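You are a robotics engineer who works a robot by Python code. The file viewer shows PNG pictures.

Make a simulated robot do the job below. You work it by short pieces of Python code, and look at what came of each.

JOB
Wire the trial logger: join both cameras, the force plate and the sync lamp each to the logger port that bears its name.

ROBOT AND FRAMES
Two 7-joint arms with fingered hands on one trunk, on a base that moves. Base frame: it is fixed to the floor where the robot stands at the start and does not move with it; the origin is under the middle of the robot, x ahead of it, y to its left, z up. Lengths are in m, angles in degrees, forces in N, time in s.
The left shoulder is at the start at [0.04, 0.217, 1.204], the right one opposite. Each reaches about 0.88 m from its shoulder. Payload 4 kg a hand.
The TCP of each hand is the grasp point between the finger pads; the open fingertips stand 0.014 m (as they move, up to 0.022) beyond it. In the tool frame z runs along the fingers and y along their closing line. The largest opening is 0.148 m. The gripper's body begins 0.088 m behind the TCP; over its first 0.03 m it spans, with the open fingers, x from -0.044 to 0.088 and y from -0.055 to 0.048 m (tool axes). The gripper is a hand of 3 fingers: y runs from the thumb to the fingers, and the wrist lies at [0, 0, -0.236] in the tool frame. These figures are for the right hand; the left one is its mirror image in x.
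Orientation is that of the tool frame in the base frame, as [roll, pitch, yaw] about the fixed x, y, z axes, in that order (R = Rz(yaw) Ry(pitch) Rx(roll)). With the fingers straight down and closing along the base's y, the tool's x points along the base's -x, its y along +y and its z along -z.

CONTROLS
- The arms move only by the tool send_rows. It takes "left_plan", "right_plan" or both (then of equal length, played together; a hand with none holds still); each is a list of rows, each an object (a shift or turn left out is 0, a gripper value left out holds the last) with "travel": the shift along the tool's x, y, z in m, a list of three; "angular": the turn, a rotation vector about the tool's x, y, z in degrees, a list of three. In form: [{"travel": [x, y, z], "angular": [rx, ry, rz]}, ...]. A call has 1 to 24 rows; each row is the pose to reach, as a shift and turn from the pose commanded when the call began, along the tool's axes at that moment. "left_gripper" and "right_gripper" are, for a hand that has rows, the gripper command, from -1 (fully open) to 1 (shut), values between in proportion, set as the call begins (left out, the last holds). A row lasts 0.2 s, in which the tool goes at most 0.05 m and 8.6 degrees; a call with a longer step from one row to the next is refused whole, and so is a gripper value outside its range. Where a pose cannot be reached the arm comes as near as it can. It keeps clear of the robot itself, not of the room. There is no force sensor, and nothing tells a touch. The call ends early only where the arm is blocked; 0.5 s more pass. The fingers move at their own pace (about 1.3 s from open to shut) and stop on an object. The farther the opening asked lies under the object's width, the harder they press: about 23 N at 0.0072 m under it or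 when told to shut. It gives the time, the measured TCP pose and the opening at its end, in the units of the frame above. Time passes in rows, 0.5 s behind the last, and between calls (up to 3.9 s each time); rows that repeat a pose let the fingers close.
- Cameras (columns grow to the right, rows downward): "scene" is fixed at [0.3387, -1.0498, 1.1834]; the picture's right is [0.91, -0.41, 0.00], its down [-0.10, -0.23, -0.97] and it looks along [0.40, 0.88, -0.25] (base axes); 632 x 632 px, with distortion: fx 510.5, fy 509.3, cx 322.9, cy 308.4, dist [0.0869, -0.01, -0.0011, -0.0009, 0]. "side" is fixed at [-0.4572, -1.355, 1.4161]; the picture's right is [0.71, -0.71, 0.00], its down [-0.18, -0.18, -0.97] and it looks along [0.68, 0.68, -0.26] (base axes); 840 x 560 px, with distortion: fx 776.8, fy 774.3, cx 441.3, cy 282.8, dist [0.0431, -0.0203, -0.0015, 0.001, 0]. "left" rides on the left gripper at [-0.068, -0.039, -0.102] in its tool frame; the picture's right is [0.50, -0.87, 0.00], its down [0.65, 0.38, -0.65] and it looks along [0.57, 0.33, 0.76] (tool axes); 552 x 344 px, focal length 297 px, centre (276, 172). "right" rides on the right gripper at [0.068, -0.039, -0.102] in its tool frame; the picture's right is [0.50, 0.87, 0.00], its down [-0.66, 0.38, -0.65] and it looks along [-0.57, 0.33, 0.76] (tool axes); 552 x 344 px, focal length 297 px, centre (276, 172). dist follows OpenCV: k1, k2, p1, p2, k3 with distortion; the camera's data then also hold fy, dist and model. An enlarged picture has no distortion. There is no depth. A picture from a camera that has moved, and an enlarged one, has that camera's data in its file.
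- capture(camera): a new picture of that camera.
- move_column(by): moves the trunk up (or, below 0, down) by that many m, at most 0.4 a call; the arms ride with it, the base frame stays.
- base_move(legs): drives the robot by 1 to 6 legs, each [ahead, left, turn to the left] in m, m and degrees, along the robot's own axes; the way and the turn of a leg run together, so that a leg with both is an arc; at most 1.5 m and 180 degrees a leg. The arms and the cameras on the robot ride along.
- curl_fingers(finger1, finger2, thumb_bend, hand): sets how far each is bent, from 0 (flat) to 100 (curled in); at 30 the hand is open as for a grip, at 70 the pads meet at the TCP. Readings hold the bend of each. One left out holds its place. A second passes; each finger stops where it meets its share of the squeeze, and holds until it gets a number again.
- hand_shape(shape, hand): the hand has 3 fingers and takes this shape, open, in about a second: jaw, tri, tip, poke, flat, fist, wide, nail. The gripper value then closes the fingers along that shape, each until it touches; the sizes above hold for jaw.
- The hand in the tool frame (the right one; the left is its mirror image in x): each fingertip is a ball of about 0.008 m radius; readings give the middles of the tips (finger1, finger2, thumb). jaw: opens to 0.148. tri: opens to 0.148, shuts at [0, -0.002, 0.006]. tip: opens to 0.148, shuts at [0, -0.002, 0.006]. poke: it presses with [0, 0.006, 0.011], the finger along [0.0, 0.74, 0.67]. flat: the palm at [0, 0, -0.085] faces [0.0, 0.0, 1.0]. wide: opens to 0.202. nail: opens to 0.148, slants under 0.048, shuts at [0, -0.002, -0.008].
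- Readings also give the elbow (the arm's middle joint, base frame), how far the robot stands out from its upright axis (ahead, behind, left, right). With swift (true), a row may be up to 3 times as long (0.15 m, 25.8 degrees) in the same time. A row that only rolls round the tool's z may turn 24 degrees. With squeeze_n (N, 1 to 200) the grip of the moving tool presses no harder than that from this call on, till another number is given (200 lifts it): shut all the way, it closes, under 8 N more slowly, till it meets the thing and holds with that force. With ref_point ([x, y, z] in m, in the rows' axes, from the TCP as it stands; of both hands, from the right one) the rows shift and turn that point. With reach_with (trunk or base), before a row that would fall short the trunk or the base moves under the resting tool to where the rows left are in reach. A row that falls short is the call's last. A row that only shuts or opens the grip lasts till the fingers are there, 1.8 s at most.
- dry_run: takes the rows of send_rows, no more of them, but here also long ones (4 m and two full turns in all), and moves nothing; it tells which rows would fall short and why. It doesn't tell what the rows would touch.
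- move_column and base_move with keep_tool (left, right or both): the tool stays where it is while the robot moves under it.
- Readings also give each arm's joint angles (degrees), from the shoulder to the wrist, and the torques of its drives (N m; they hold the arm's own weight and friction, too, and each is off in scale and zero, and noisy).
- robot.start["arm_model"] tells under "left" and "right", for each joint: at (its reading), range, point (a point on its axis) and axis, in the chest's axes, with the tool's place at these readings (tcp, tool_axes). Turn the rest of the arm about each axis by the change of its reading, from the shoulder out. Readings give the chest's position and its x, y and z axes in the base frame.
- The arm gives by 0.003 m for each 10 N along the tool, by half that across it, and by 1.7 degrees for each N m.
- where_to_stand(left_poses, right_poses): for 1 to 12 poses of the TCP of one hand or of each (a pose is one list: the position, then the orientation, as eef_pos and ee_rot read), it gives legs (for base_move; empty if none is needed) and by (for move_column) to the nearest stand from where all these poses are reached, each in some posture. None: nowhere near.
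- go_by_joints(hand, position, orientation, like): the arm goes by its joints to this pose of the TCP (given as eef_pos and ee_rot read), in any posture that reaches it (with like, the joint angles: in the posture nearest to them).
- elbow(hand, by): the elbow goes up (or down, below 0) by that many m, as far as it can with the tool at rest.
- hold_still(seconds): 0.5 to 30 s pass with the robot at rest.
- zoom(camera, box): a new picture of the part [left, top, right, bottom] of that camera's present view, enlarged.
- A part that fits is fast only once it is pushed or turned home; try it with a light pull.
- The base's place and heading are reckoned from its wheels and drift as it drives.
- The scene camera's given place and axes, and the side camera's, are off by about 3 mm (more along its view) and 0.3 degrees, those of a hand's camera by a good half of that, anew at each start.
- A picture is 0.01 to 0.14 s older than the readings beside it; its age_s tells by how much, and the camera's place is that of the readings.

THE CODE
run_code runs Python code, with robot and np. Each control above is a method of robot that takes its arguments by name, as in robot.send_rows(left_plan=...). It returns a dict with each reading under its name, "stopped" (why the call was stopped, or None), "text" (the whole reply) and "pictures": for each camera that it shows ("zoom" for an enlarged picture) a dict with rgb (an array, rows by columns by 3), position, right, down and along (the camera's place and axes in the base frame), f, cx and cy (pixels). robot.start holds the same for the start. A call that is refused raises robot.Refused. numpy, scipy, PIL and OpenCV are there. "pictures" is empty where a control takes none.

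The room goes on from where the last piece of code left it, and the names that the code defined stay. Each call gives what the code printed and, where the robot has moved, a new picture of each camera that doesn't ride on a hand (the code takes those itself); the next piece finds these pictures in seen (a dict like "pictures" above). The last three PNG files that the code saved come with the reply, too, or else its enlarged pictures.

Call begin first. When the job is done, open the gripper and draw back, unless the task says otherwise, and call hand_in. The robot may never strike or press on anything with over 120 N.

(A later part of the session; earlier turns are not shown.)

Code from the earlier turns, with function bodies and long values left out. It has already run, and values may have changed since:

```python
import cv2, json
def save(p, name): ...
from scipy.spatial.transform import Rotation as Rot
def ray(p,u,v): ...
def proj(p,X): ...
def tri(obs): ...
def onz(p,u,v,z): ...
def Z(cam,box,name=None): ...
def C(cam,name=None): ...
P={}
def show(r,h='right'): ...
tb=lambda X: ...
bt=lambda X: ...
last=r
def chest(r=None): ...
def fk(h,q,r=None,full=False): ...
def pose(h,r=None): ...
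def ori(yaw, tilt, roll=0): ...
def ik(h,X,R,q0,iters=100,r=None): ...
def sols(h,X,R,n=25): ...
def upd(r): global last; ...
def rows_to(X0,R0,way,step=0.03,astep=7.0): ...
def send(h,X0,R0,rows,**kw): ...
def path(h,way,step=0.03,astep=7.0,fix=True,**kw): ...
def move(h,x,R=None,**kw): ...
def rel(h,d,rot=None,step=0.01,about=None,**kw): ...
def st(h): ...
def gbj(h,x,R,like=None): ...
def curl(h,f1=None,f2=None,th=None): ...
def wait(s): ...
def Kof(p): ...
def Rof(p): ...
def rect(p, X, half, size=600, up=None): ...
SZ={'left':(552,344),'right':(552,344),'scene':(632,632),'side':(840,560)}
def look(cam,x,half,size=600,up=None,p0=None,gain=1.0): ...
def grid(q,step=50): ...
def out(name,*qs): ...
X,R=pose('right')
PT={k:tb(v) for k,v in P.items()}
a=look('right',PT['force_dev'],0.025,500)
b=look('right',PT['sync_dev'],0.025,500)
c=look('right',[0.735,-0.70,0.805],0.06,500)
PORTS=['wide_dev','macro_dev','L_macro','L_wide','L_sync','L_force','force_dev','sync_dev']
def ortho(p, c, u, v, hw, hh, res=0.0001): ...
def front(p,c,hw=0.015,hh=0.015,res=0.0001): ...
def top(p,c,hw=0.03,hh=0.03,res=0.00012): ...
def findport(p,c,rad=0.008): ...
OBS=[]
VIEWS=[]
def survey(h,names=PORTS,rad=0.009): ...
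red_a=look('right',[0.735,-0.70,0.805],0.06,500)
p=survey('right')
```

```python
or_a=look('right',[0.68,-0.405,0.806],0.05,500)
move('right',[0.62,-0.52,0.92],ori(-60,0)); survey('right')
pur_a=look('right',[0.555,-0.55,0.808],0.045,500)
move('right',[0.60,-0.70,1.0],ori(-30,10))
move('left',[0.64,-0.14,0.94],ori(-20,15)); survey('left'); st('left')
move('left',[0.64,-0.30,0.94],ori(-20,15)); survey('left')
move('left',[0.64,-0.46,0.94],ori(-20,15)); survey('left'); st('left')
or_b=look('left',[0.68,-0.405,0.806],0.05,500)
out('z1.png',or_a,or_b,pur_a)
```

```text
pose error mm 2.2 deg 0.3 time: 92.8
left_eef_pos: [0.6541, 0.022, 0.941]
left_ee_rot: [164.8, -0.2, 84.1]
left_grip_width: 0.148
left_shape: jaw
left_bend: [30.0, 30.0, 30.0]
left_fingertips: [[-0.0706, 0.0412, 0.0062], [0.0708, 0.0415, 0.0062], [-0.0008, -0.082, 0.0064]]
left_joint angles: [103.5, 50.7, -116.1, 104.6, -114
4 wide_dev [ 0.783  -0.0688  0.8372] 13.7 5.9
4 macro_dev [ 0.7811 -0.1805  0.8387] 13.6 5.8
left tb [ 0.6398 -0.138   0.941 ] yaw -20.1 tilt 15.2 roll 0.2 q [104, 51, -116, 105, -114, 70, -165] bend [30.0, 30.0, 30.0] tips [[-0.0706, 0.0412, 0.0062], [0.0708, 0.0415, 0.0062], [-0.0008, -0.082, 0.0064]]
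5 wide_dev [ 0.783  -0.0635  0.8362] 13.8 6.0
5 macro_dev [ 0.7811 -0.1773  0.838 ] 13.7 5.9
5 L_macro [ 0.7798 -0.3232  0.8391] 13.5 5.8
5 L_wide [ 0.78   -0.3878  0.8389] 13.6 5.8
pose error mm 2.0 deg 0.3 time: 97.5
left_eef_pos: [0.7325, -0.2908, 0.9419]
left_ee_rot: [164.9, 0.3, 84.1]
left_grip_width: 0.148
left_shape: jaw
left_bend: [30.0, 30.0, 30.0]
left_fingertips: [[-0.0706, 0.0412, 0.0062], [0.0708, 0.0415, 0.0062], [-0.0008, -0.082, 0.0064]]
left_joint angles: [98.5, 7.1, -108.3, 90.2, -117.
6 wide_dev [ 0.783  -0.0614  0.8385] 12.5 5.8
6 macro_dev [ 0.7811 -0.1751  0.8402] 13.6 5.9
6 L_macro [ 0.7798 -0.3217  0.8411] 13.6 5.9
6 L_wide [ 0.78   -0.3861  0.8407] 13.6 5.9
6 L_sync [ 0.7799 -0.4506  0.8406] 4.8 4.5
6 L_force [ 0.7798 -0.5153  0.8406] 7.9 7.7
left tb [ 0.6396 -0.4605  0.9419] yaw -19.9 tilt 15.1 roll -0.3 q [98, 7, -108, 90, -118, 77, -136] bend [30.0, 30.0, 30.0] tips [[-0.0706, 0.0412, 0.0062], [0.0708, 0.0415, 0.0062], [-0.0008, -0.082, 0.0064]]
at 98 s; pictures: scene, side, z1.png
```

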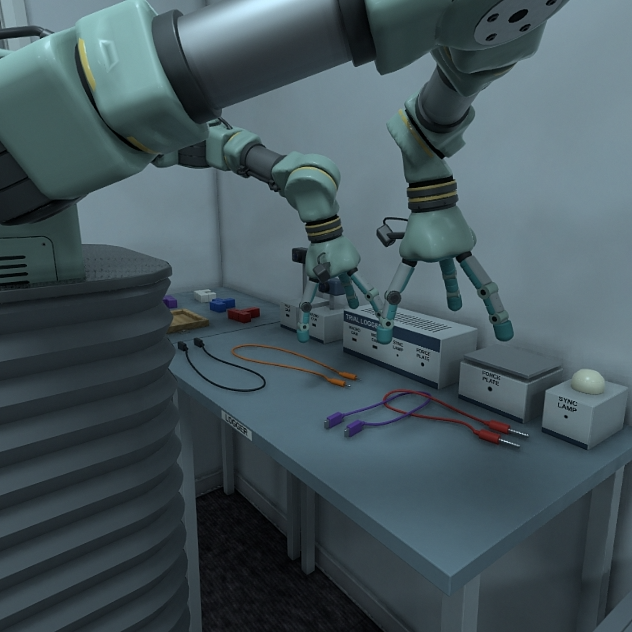

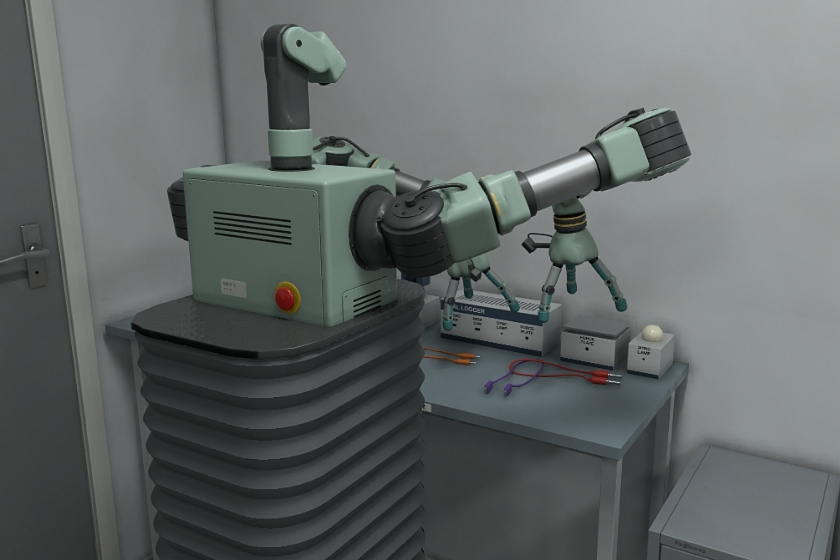

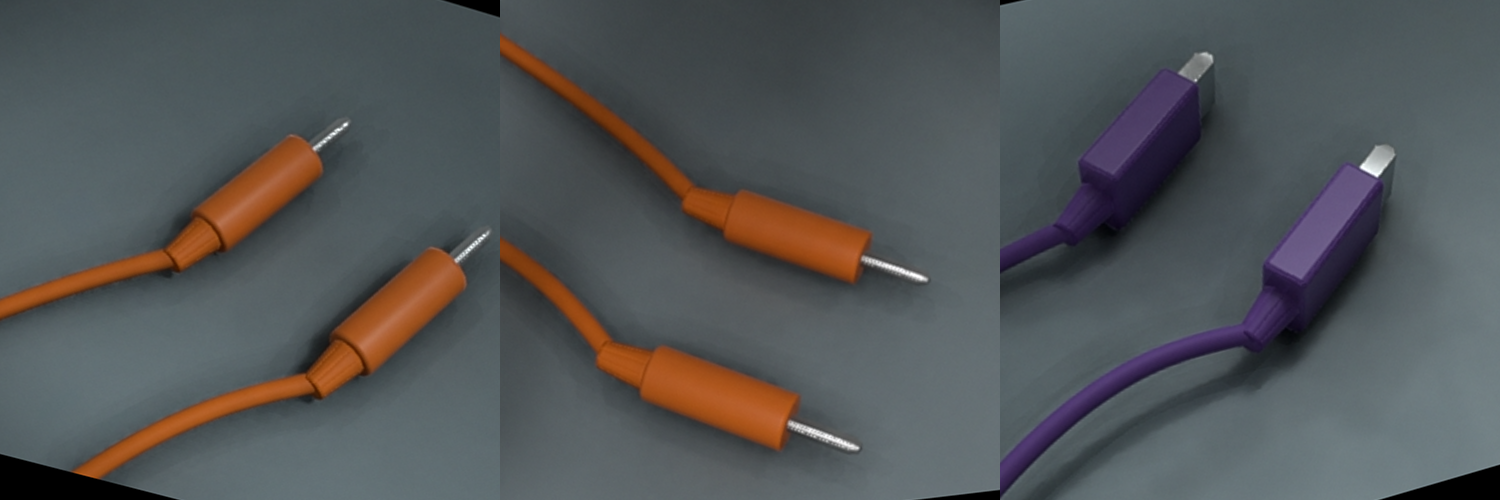

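```python
move('left',[0.60,-0.20,1.05],ori(0,10))
move('right',[0.60,-0.62,1.12],ori(-30,0))
FOBS=[]
for cam in ['scene','side']:
  for k in PORTS:
    q=look(cam,PT[k],0.035,100); 
    for dy in [0,0.008,-0.008,0.016]:
        f=findport(q['raw'],PT[k]+[0,dy,0],0.0075)
        if f: FOBS.append((cam,k,q['raw'],f['u'],f['v'])); print(cam,k,f['x'],round(f['w']*1000,1),round(f['h']*1000,1)); break
```

```text
scene wide_dev [ 0.783  -0.0648  0.845 ] 13.6 5.9
scene macro_dev [ 0.7811 -0.1769  0.8455] 13.6 5.9
scene L_macro [ 0.7798 -0.3212  0.8456] 13.5 5.9
scene L_wide [ 0.78   -0.3844  0.8453] 13.5 5.9
scene L_sync [ 0.7799 -0.4479  0.8451] 4.8 4.5
scene L_force [ 0.7798 -0.5114  0.8449] 7.8 7.6
scene force_dev [ 0.7798 -0.6543  0.8444] 7.8 7.5
scene sync_dev [ 0.78   -0.7783  0.8438] 4.7 4.5
side L_macro [ 0.7798 -0.3108  0.8367] 13.6 6.0
side L_wide [ 0.78   -0.375   0.8368] 13.6 5.9
side L_sync [ 0.7799 -0.4394  0.8369] 4.9 4.6
side L_force [ 0.7798 -0.5037  0.8371] 7.9 7.6
side force_dev [ 0.7798 -0.6483  0.8374] 7.9 7.7
side sync_dev [ 0.78   -0.7737  0.8376] 4.8 4.6
at 103 s; pictures: scene, side, 175_zoom.png, 176_zoom.png, 177_zoom.png
```

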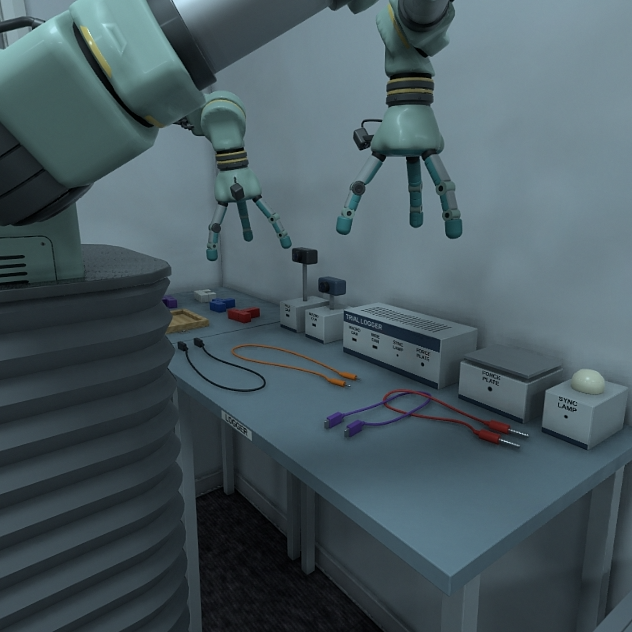

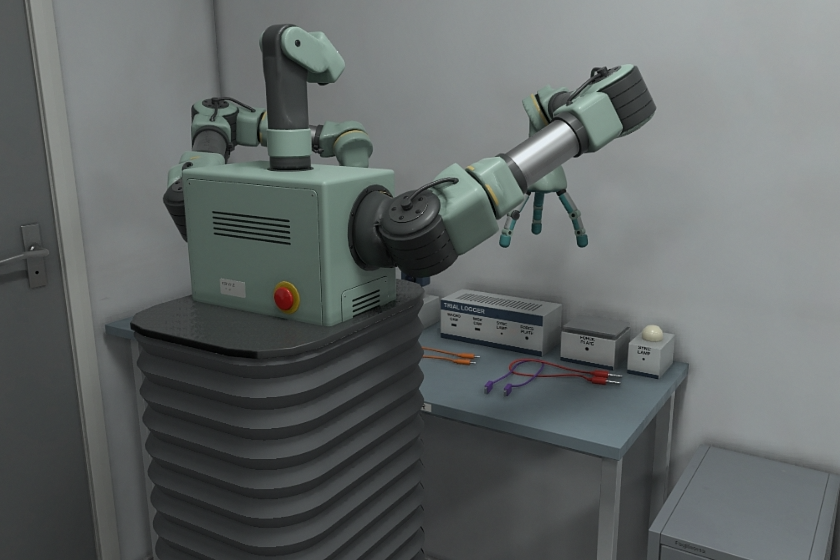

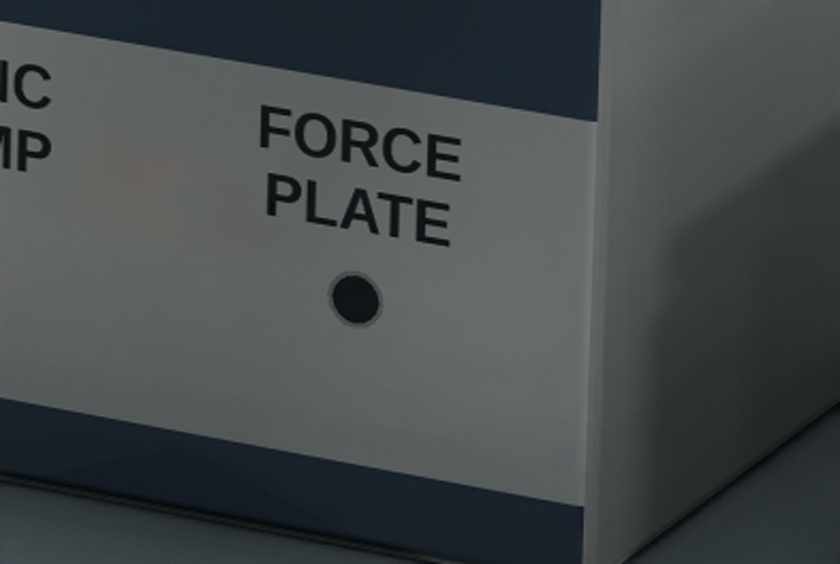

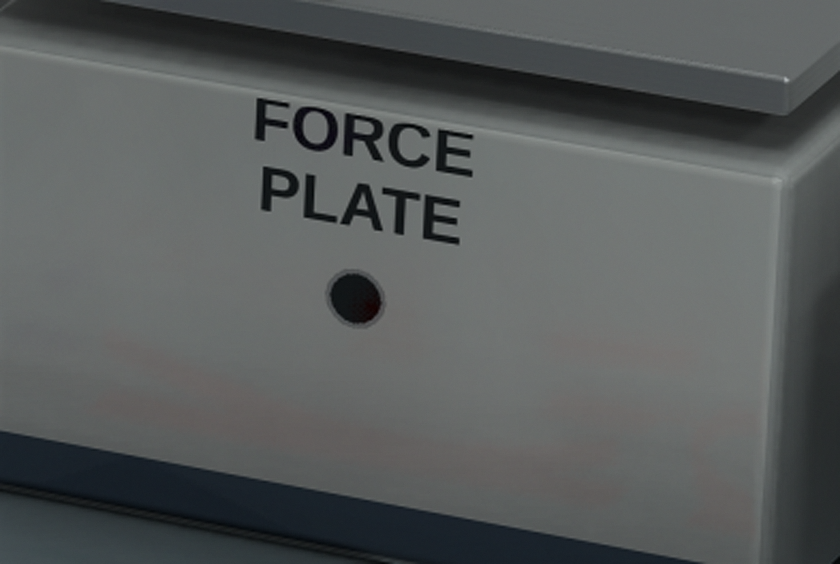

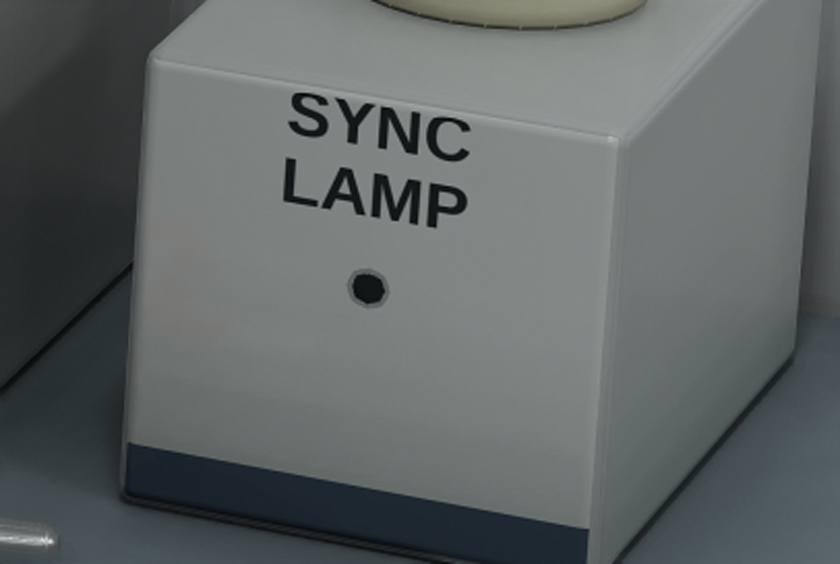

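```python
from scipy.optimize import least_squares
bad={(0,'L_force'),(1,'L_wide'),(6,'wide_dev')}
OBS=[o for o in OBS if (o[0],o[1]) not in bad]
def corr(p,d):
    # d: shift (3) and rotvec (3) in the camera's own axes
    R=Rof(p).T; U,_,Vt=np.linalg.svd(R); R=U@Vt
    R2=R@Rot.from_rotvec(d[3:]).as_matrix(); q=dict(p)
    q['position']=np.array(p['position'])+R@d[:3]; q['right'],q['down'],q['along']=R2.T
    return q
def ba():
    nv=len(VIEWS); idx={k:i for i,k in enumerate(PORTS)}; ci={'left':0,'right':1,'scene':2,'side':3}
    x0=np.r_[np.array([PT[k] for k in PORTS]).ravel(),np.zeros(24+6*nv)]
    def res(x,split=False):
        Pp=x[:24].reshape(8,3); M=x[24:48].reshape(4,6); V=x[48:].reshape(nv,6); r=[]
        for vid,k,p,u,v in OBS:
            q=corr(p,M[ci[VIEWS[vid]['h']]]+V[vid]); X=bt(Pp[idx[k]]); d=(X-q['position'])@q['along']
            r+=list((proj(q,X)[0]-[u,v])/q['f']*d/0.0001)
        for c,k,p,u,v in FOBS:
            q=corr(p,M[ci[c]]); X=bt(Pp[idx[k]]); d=(X-q['position'])@q['along']
            r+=list((proj(q,X)[0]-[u,v])/q['f']*d/0.00015)
        if split: return np.array(r)
        sg=np.array([[.002]*3+[.003]*3]*2+[[.008]*3+[.008]*3]*2)
        r+=list((M/sg).ravel())+list((V/np.array([.0008]*3+[.002]*3)).ravel())
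        r+=list((Pp[:,2]-Pp[:,2].mean())/0.0003)
        return np.array(r)
    s=least_squares(res,x0,x_scale=1e-3); x=s.x
    print('rms',res(x,True).std())
    return dict(zip(PORTS,x[:24].reshape(8,3))),dict(zip(['left','right','scene','side'],x[24:48].reshape(4,6))),x[48:].reshape(nv,6)
PB,MC,VV=ba()
for k in PORTS: print(k,PB[k])
print(MC);print(VV)
```

```text
rms 0.16091943992351196
wide_dev [ 0.7803 -0.0716  0.8403]
macro_dev [ 0.7807 -0.1807  0.8402]
L_macro [ 0.7807 -0.3242  0.8402]
L_wide [ 0.7807 -0.3881  0.8402]
L_sync [ 0.7806 -0.452   0.8402]
L_force [ 0.7806 -0.516   0.8403]
force_dev [ 0.7805 -0.66    0.8403]
sync_dev [ 0.7806 -0.785   0.8402]
{'left': array([-0.0016, -0.0002,  0.0025,  0.0002, -0.0004, -0.001 ]), 'right': array([ 0.0001, -0.0006, -0.0025,  0.    , -0.0009, -0.0002]), 'scene': array([ 0.0005,  0.0011, -0.0088, -0.0039,  0.0013, -0.0016]), 'side': array([ 0.0029, -0.    , -0.0003,  0.0008,  0.005 ,  0.0009])}
[[ 0.0004 -0.0004 -0.0002  0.0003  0.0007 -0.0011]
 [-0.0002  0.0001 -0.0005 -0.0005 -0.0008 -0.0004]
 [-0.0002  0.0002  0.0002  0.0002 -0.0003  0.0014]
 [ 0.      0.     -0.      0.      0.     -0.    ]
 [ 0.0002  0.0002 -0.0001 -0.0002  0.0005 -0.0005]
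 [-0.0002  0.0003 -0.0002 -0.0006 -0.001   0.0005]
 [-0.0002 -0.0006  0.0008  0.0008  0.0003 -0.0004]]
at 103 s; pictures: none, as the robot has not moved
```

```python
PT.update(PB)
def Z(cam,box,name=None):
    p=robot.zoom(camera=cam,box=[float(b) for b in box])['pictures']['zoom']
    if name: save(p,name)
    return corr(p,MC[cam])
def C(cam,name=None):
    p=robot.capture(camera=cam)['pictures'][cam]
    if name: save(p,name)
    return corr(p,MC[cam])
FIX={c:corr(robot.start['pictures'][c],MC[c]) for c in ['scene','side']}
def look(cam,x,half,size=600,up=None,p0=None,gain=1.0):
    X=bt(x); p0=p0 or (C(cam) if cam in('left','right') else FIX[cam])
    u,v=proj(p0,X)[0]; d=(X-p0['position'])@p0['along']; W,Hh=SZ[cam]
    hh=p0['f']*half/d*(1.3 if cam in('left','right') else 1.05); hw=hh*W/Hh
    hh=min(hh,Hh/2);hw=min(hw,W/2)
    u=np.clip(u,hw,W-hw); v=np.clip(v,hh,Hh-hh)
    p=Z(cam,[u-hw,v-hh,u+hw,v+hh])
    q=rect(p,X,half,size,up); q['raw']=p; q['tool']=pose(cam) if cam in('left','right') else None
    if gain!=1: q['rgb']=np.clip(q['rgb'].astype(float)*gain,0,255).astype(np.uint8)
    return q
oa=corr(or_a['raw'],MC['right']); ob=corr(or_b['raw'],MC['left']); ra=corr(red_a['raw'],MC['right']); pu=corr(pur_a['raw'],MC['right'])
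def ticks(im,step=50):
    im=np.ascontiguousarray(im).copy(); h,w=im.shape[:2]
    for i in range(0,max(w,h),step):
        for j in range(0,max(w,h),step): cv2.circle(im,(i,j),1,(255,255,0),-1)
    return im
out('z1.png',ticks(top(oa,[0.68,-0.405,0.8058],0.04,0.04,0.000133333),75),ticks(top(ob,[0.68,-0.405,0.8058],0.04,0.04,0.000133333),75))
out('z2.png',ticks(top(ra,[0.735,-0.70,0.807],0.05,0.05,0.000166667),60),ticks(top(pu,[0.555,-0.55,0.816],0.04,0.04,0.000133333),75))
out('z3.png',look('scene',[0.55,-0.55,0.808],0.04,600,gain=1.5),look('scene',[0.51,-0.03,0.808],0.05,600,gain=2))
```

```text
at 103 s; pictures: z1.png, z2.png, z3.png
```

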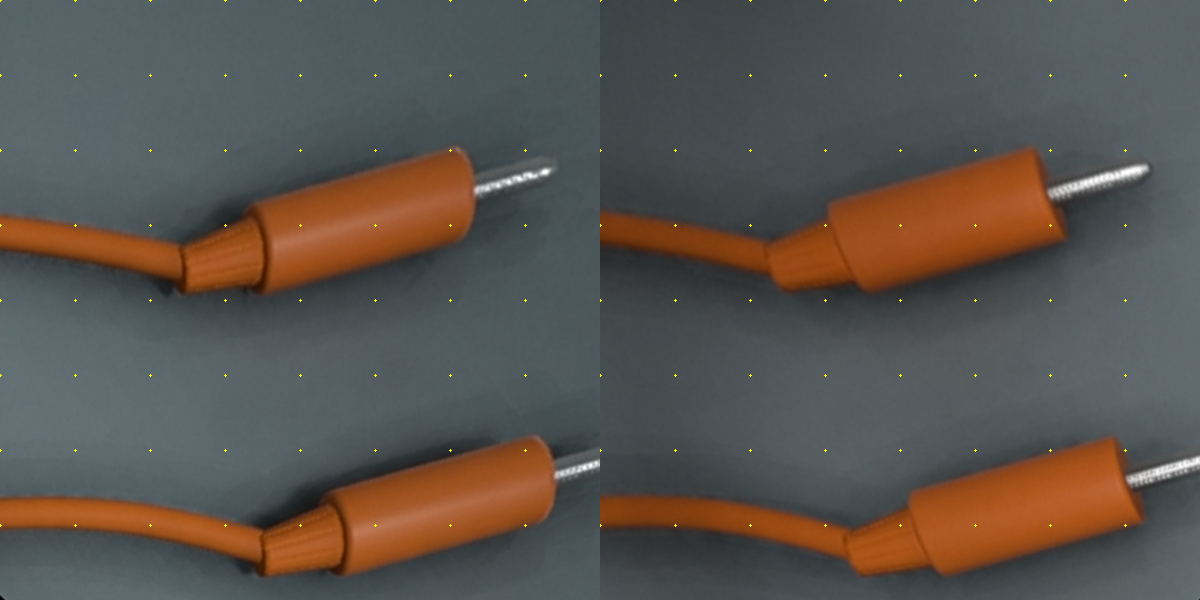

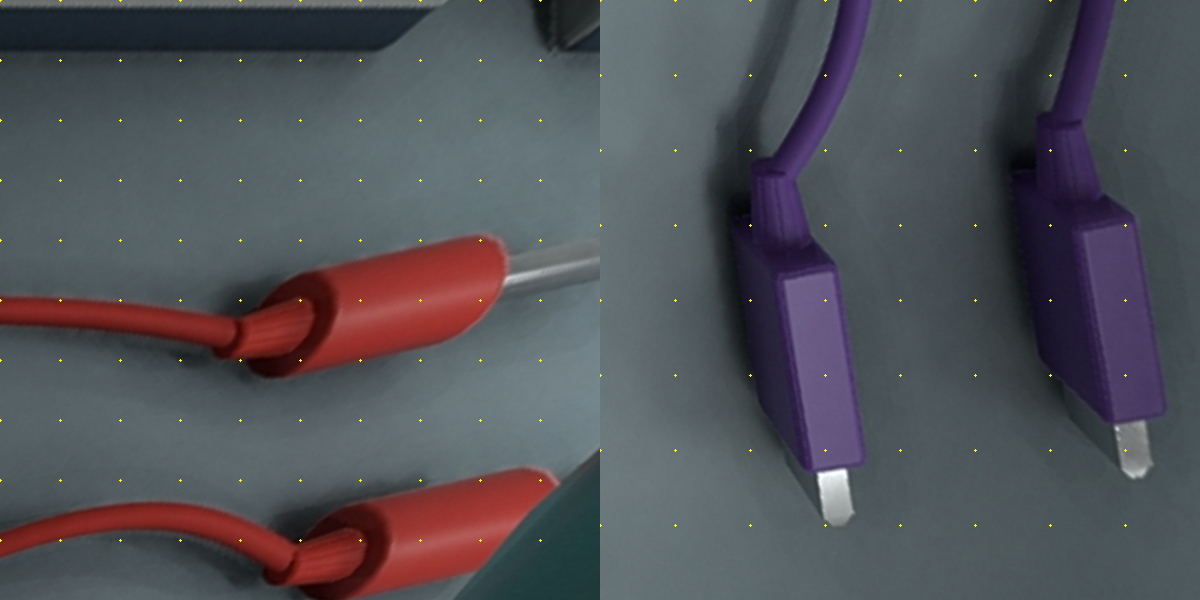

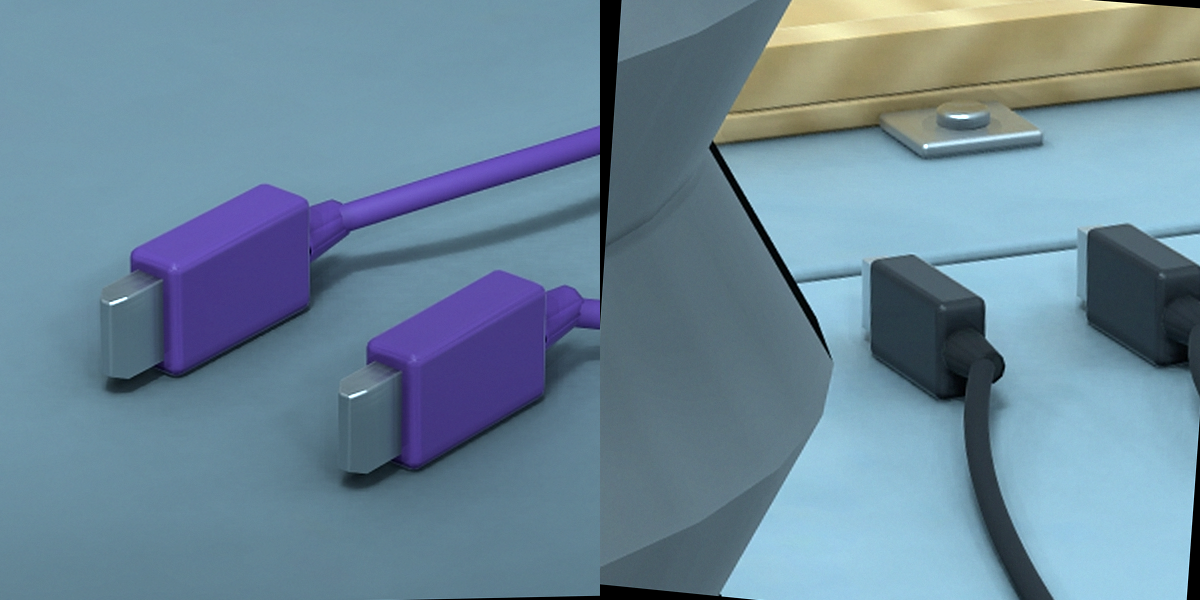

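```python
ZT=0.8002
def dirv(yaw): return np.array([np.cos(np.radians(yaw)),np.sin(np.radians(yaw)),0])
def tcp_for(c,R,w):
    m=np.array([0,0.577*(w/2+0.008),0.006])
    return np.array(c)-tb(R@m)
def tips(h):
    X,R=pose(h); return np.array([tb(X+R@np.array(t)) for t in last[h+'_fingertips']])
curl('right',th=100); wait(1.5); curl('right',62,62); wait(1.0)
yaw=188.7; R=ori(yaw,15); c=np.array([0.5458,-0.5394,ZT+0.0095])-0.002*dirv(yaw)
path('right',[([0.58,-0.60,1.0],ori(-90,5)),(tcp_for(c+[0,0,0.10],R,0.008),R),(tcp_for(c+[0,0,0.03],R,0.008),R)]); st('right'); print(tips('right'))
a=look('scene',c+[0,0,0.02],0.06,500,gain=1.4); b=look('side',c+[0,0,0.02],0.06,500,gain=1.3)
out('z1.png',a,b); C('right','z2.png');
```

```text
right tb [ 0.5562 -0.5376  0.8437] yaw -171.1 tilt 15.0 roll -0.1 q [90, 24, -115, 90, -103, 87, 28] bend [62.0, 62.0, 99.0] tips [[0.02, 0.0107, 0.0062], [-0.0197, 0.011, 0.0075], [0.0003, 0.0282, -0.0379]]
[[ 0.5475 -0.5592  0.8404]
 [ 0.5407 -0.5201  0.8393]
 [ 0.539  -0.5407  0.8876]]
at 114 s; pictures: scene, side, z1.png, z2.png
```

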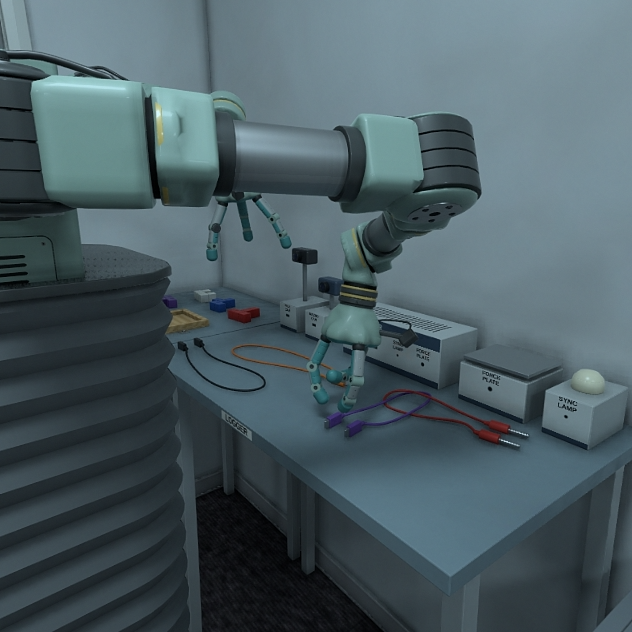

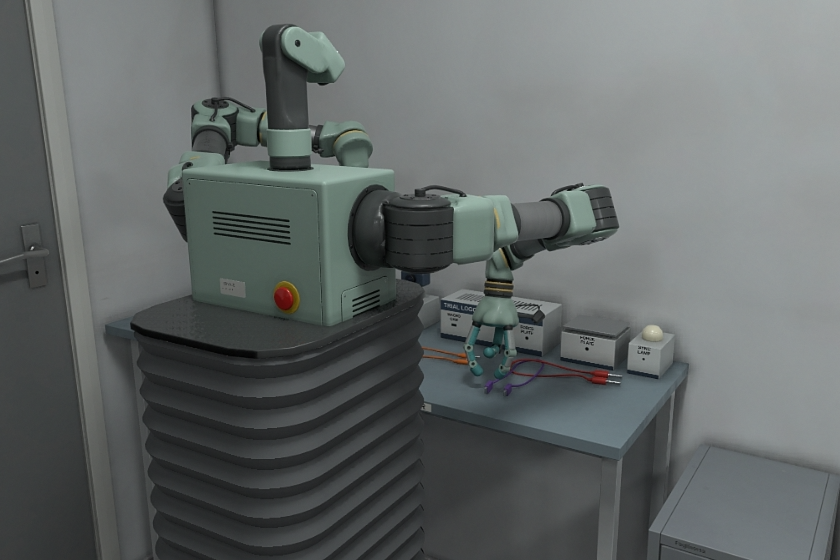

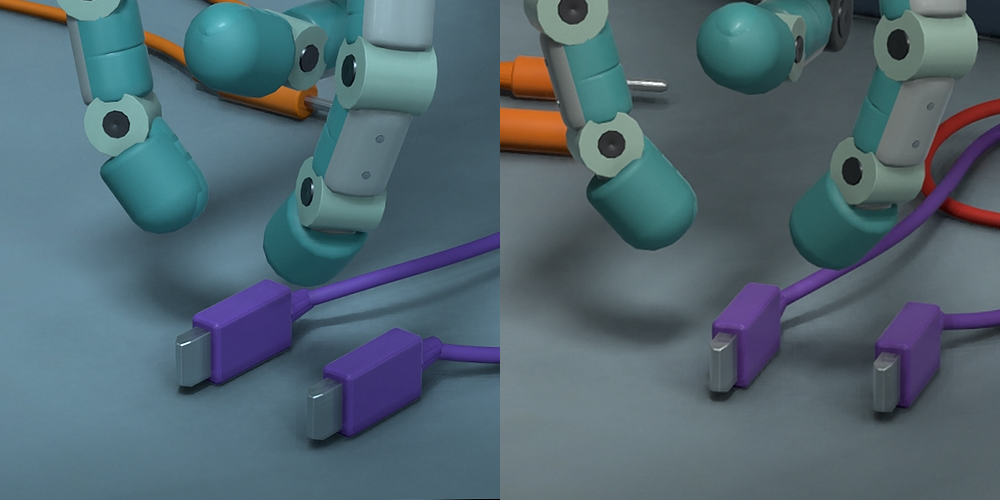

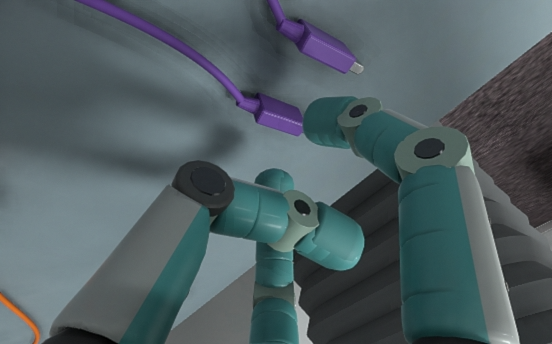

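```python
def mark(q,pts,r=0.008,col=(255,255,0),im=None):
    im=np.ascontiguousarray(q['rgb']).copy() if im is None else im
    for x in np.atleast_2d(pts):
        X=bt(x); u,v=proj(q,X)[0]-0.5; d=(X-q['position'])@q['along']
        cv2.circle(im,(int(round(u*16)),int(round(v*16))),max(16,int(r*q['f']/d*16)),col,1,cv2.LINE_AA,4)
    return im
tp=tips('right')
a=look('scene',tp[:2].mean(0),0.04,500,gain=1.4); b=look('side',tp[:2].mean(0),0.04,500,gain=1.3); d=look('right',tp[:2].mean(0),0.04,500)
out('z1.png',mark(a,tp),mark(b,tp),mark(d,tp))
```

```text
at 114 s; pictures: z1.png
```

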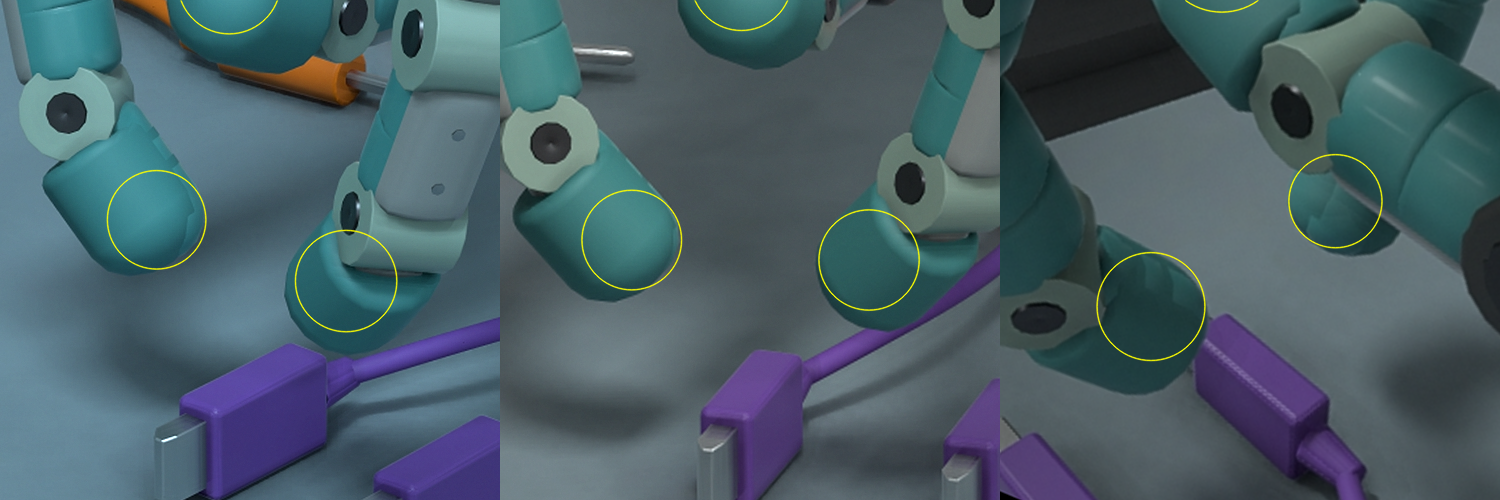

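```python
c=np.array([0.5458,-0.5394,ZT+0.012])-0.002*dirv(yaw)
move('right',tcp_for(c,R,0.008),R,step=0.008); st('right'); tp=tips('right'); print(tp)
a=look('scene',c,0.04,500,gain=1.4); b=look('side',c,0.04,500,gain=1.3); d=look('right',c,0.04,500)
out('z1.png',mark(a,tp),mark(b,tp),mark(d,tp))
curl('right',70,70); wait(1.0); st('right'); tp=tips('right'); print(tp)
a=look('scene',c,0.04,500,gain=1.4); b=look('side',c,0.04,500,gain=1.3); d=look('right',c,0.04,500)
out('z2.png',mark(a,tp),mark(b,tp),mark(d,tp))
```

```text
right tb [ 0.5563 -0.5388  0.8165] yaw -171.1 tilt 14.8 roll 0.2 q [87, 23, -115, 89, -104, 85, 29] bend [62.0, 62.0, 99.0] tips [[0.02, 0.0107, 0.0062], [-0.0197, 0.011, 0.0075], [0.0003, 0.0282, -0.0379]]
[[ 0.5477 -0.5604  0.8133]
 [ 0.5408 -0.5213  0.812 ]
 [ 0.539  -0.5417  0.8603]]
right tb [ 0.5563 -0.5387  0.8166] yaw -171.1 tilt 14.8 roll 0.2 q [87, 23, -115, 89, -104, 85, 29] bend [68.0, 68.0, 100.0] tips [[0.0101, 0.0047, 0.0069], [-0.0097, 0.0037, 0.0067], [-0.0003, 0.0285, -0.0408]]
[[ 0.5517 -0.5496  0.8112]
 [ 0.5496 -0.5299  0.811 ]
 [ 0.5393 -0.5409  0.8633]]
at 119 s; pictures: scene, side, z1.png, z2.png
```

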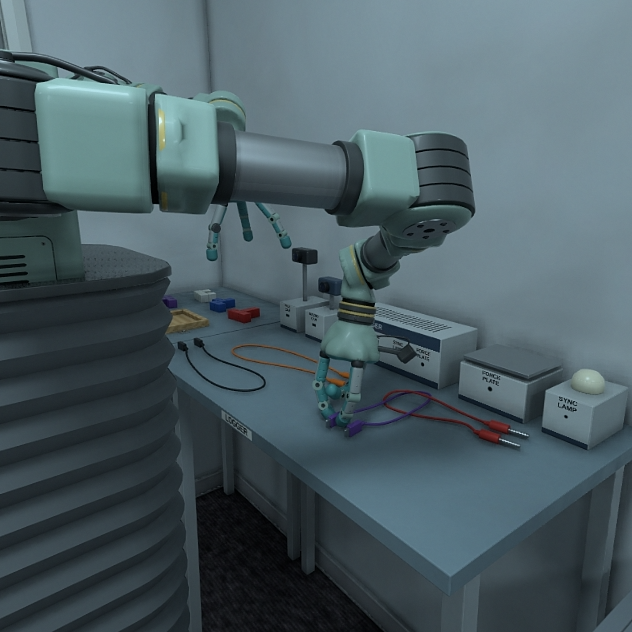

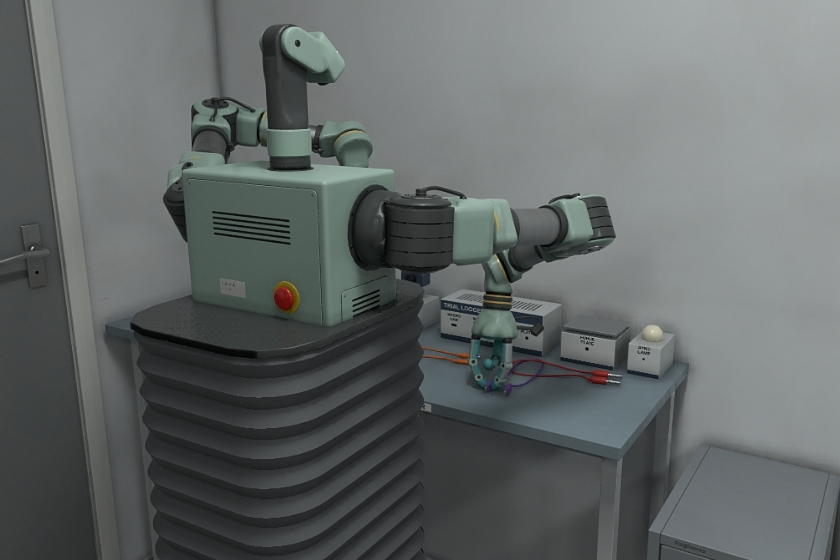

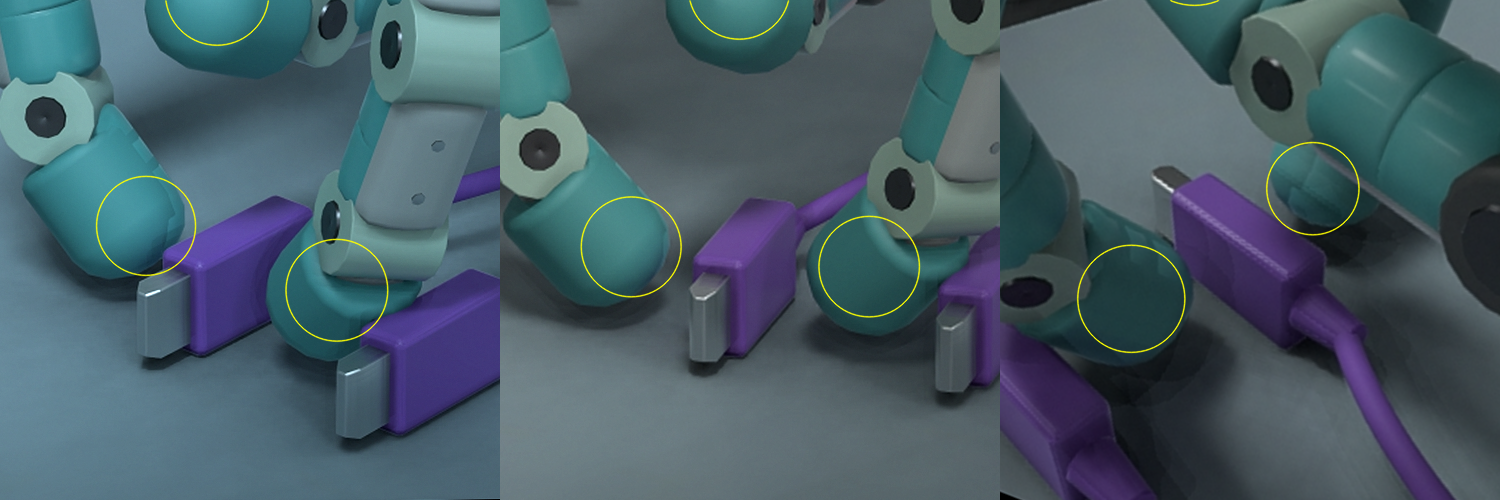

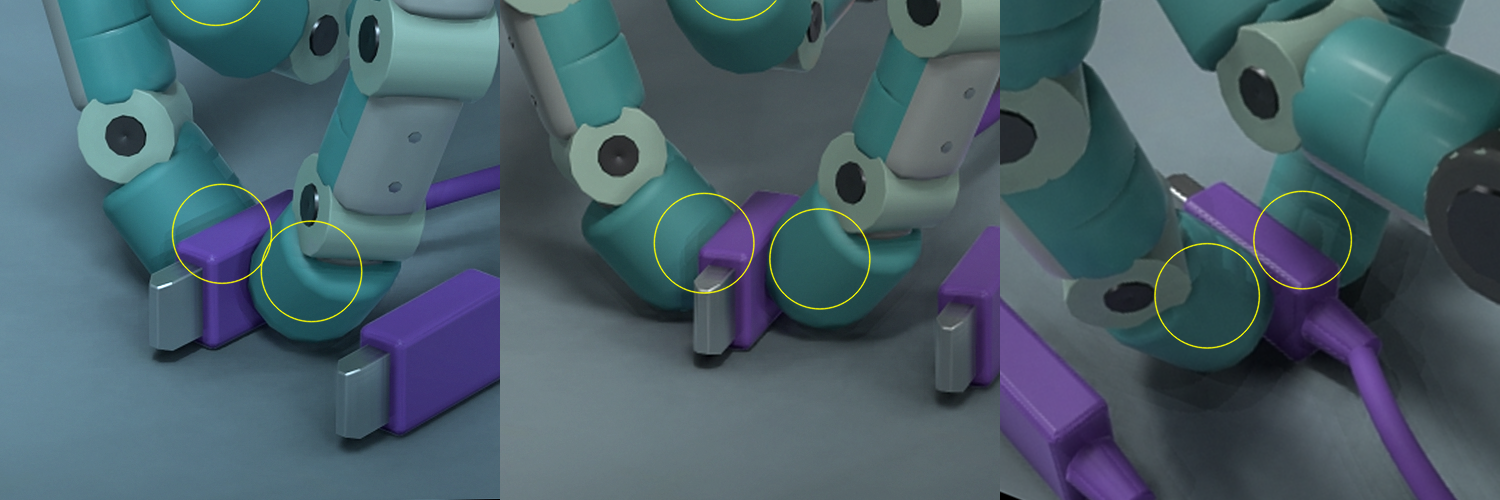

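```python
def views(c,half=0.04,cams=('scene','side','right'),name='z1.png',size=500,marks=None):
    qs=[look(cm,c,half,size,gain={'scene':1.4,'side':1.3}.get(cm,1.0)) for cm in cams]
    out(name,*[q if marks is None else mark(q,marks,0.0005) for q in qs]); return qs
rel('right',[0,0,0.02],step=0.007)
rel('right',[-0.08,0.02,0],step=0.015); st('right')
c=tips('right')[:2].mean(0)
views(c)
views([0.62,-0.55,0.81],0.17,('scene','side'),'z2.png',700);
```

```text
right tb [ 0.4772 -0.5174  0.8367] yaw -171.1 tilt 14.8 roll 0.2 q [88, 25, -114, 108, -110, 84, 47] bend [68.0, 68.0, 100.0] tips [[0.0101, 0.0047, 0.0069], [-0.0097, 0.0037, 0.0067], [-0.0003, 0.0285, -0.0408]]
at 122 s; pictures: scene, side, z1.png, z2.png
```

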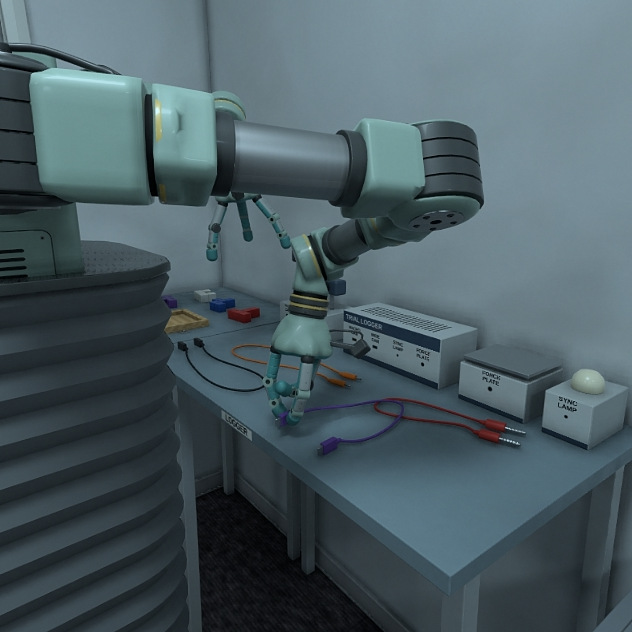

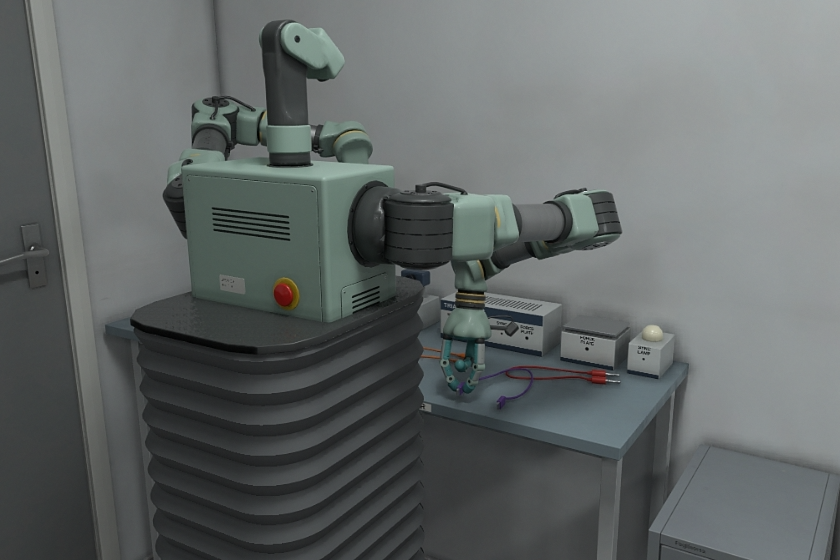

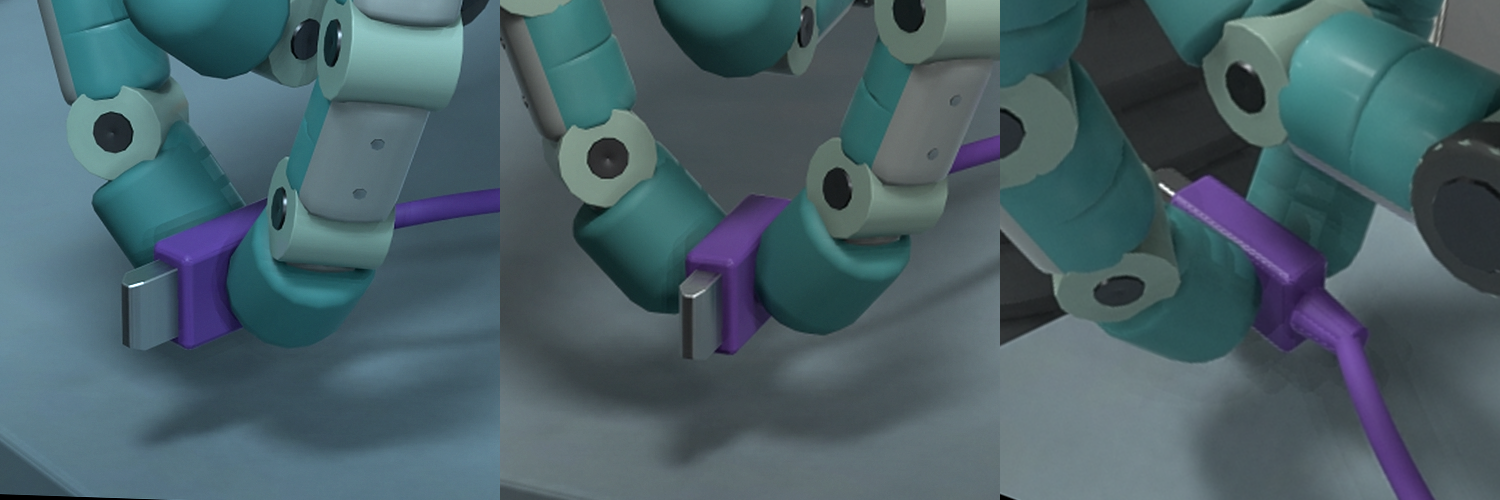

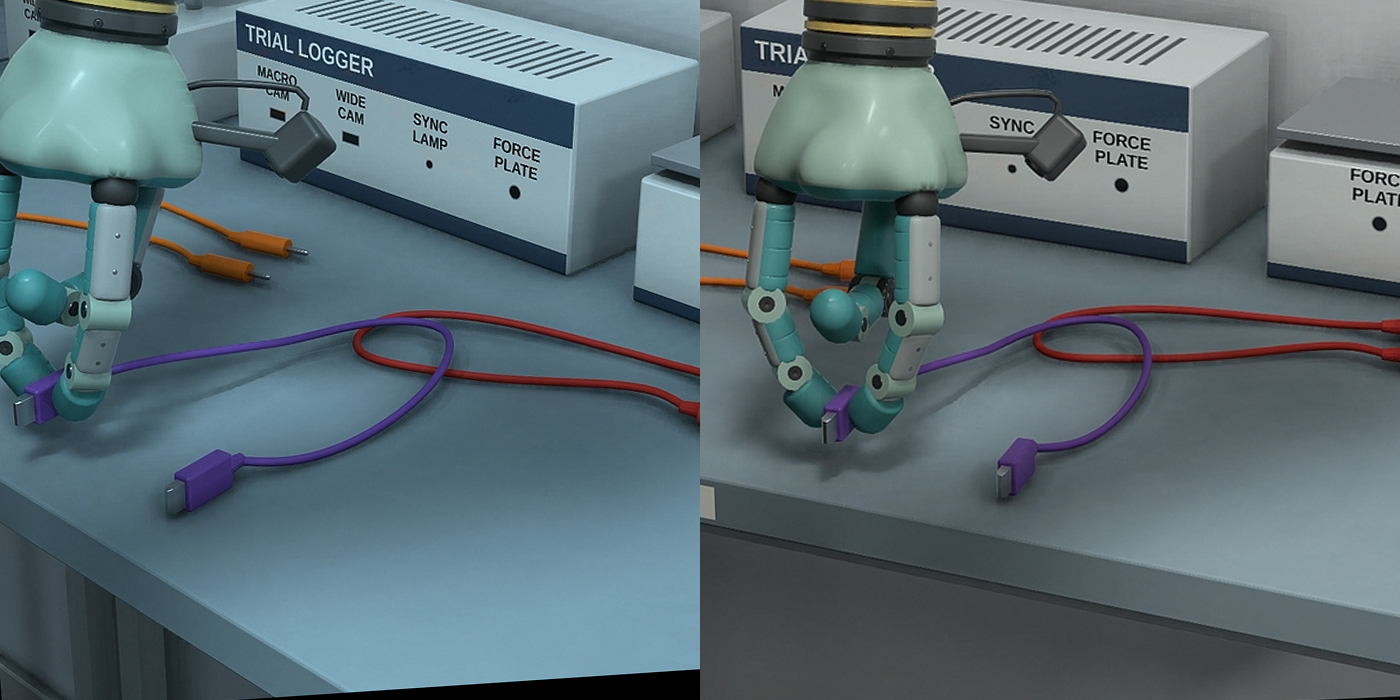

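```python
cs=[([0.50,-0.49,0.838],165),([0.53,-0.45,0.838],135),([0.555,-0.40,0.835],100)]
path('right',[(tcp_for(c,ori(y,15),0.003),ori(y,15)) for c,y in cs],step=0.012,astep=4); st('right')
c=tips('right')[:2].mean(0)
views(c)
views([0.58,-0.50,0.81],0.2,('scene','side'),'z2.png',700);
```

```text
right tb [ 0.556  -0.4059  0.8391] yaw 99.8 tilt 14.9 roll 0.2 q [76, 21, -96, 98, -122, 80, 135] bend [68.0, 68.0, 100.0] tips [[0.0101, 0.0047, 0.0069], [-0.0095, 0.0044, 0.0069], [-0.0003, 0.0285, -0.0408]]
at 128 s; pictures: scene, side, z1.png, z2.png
```

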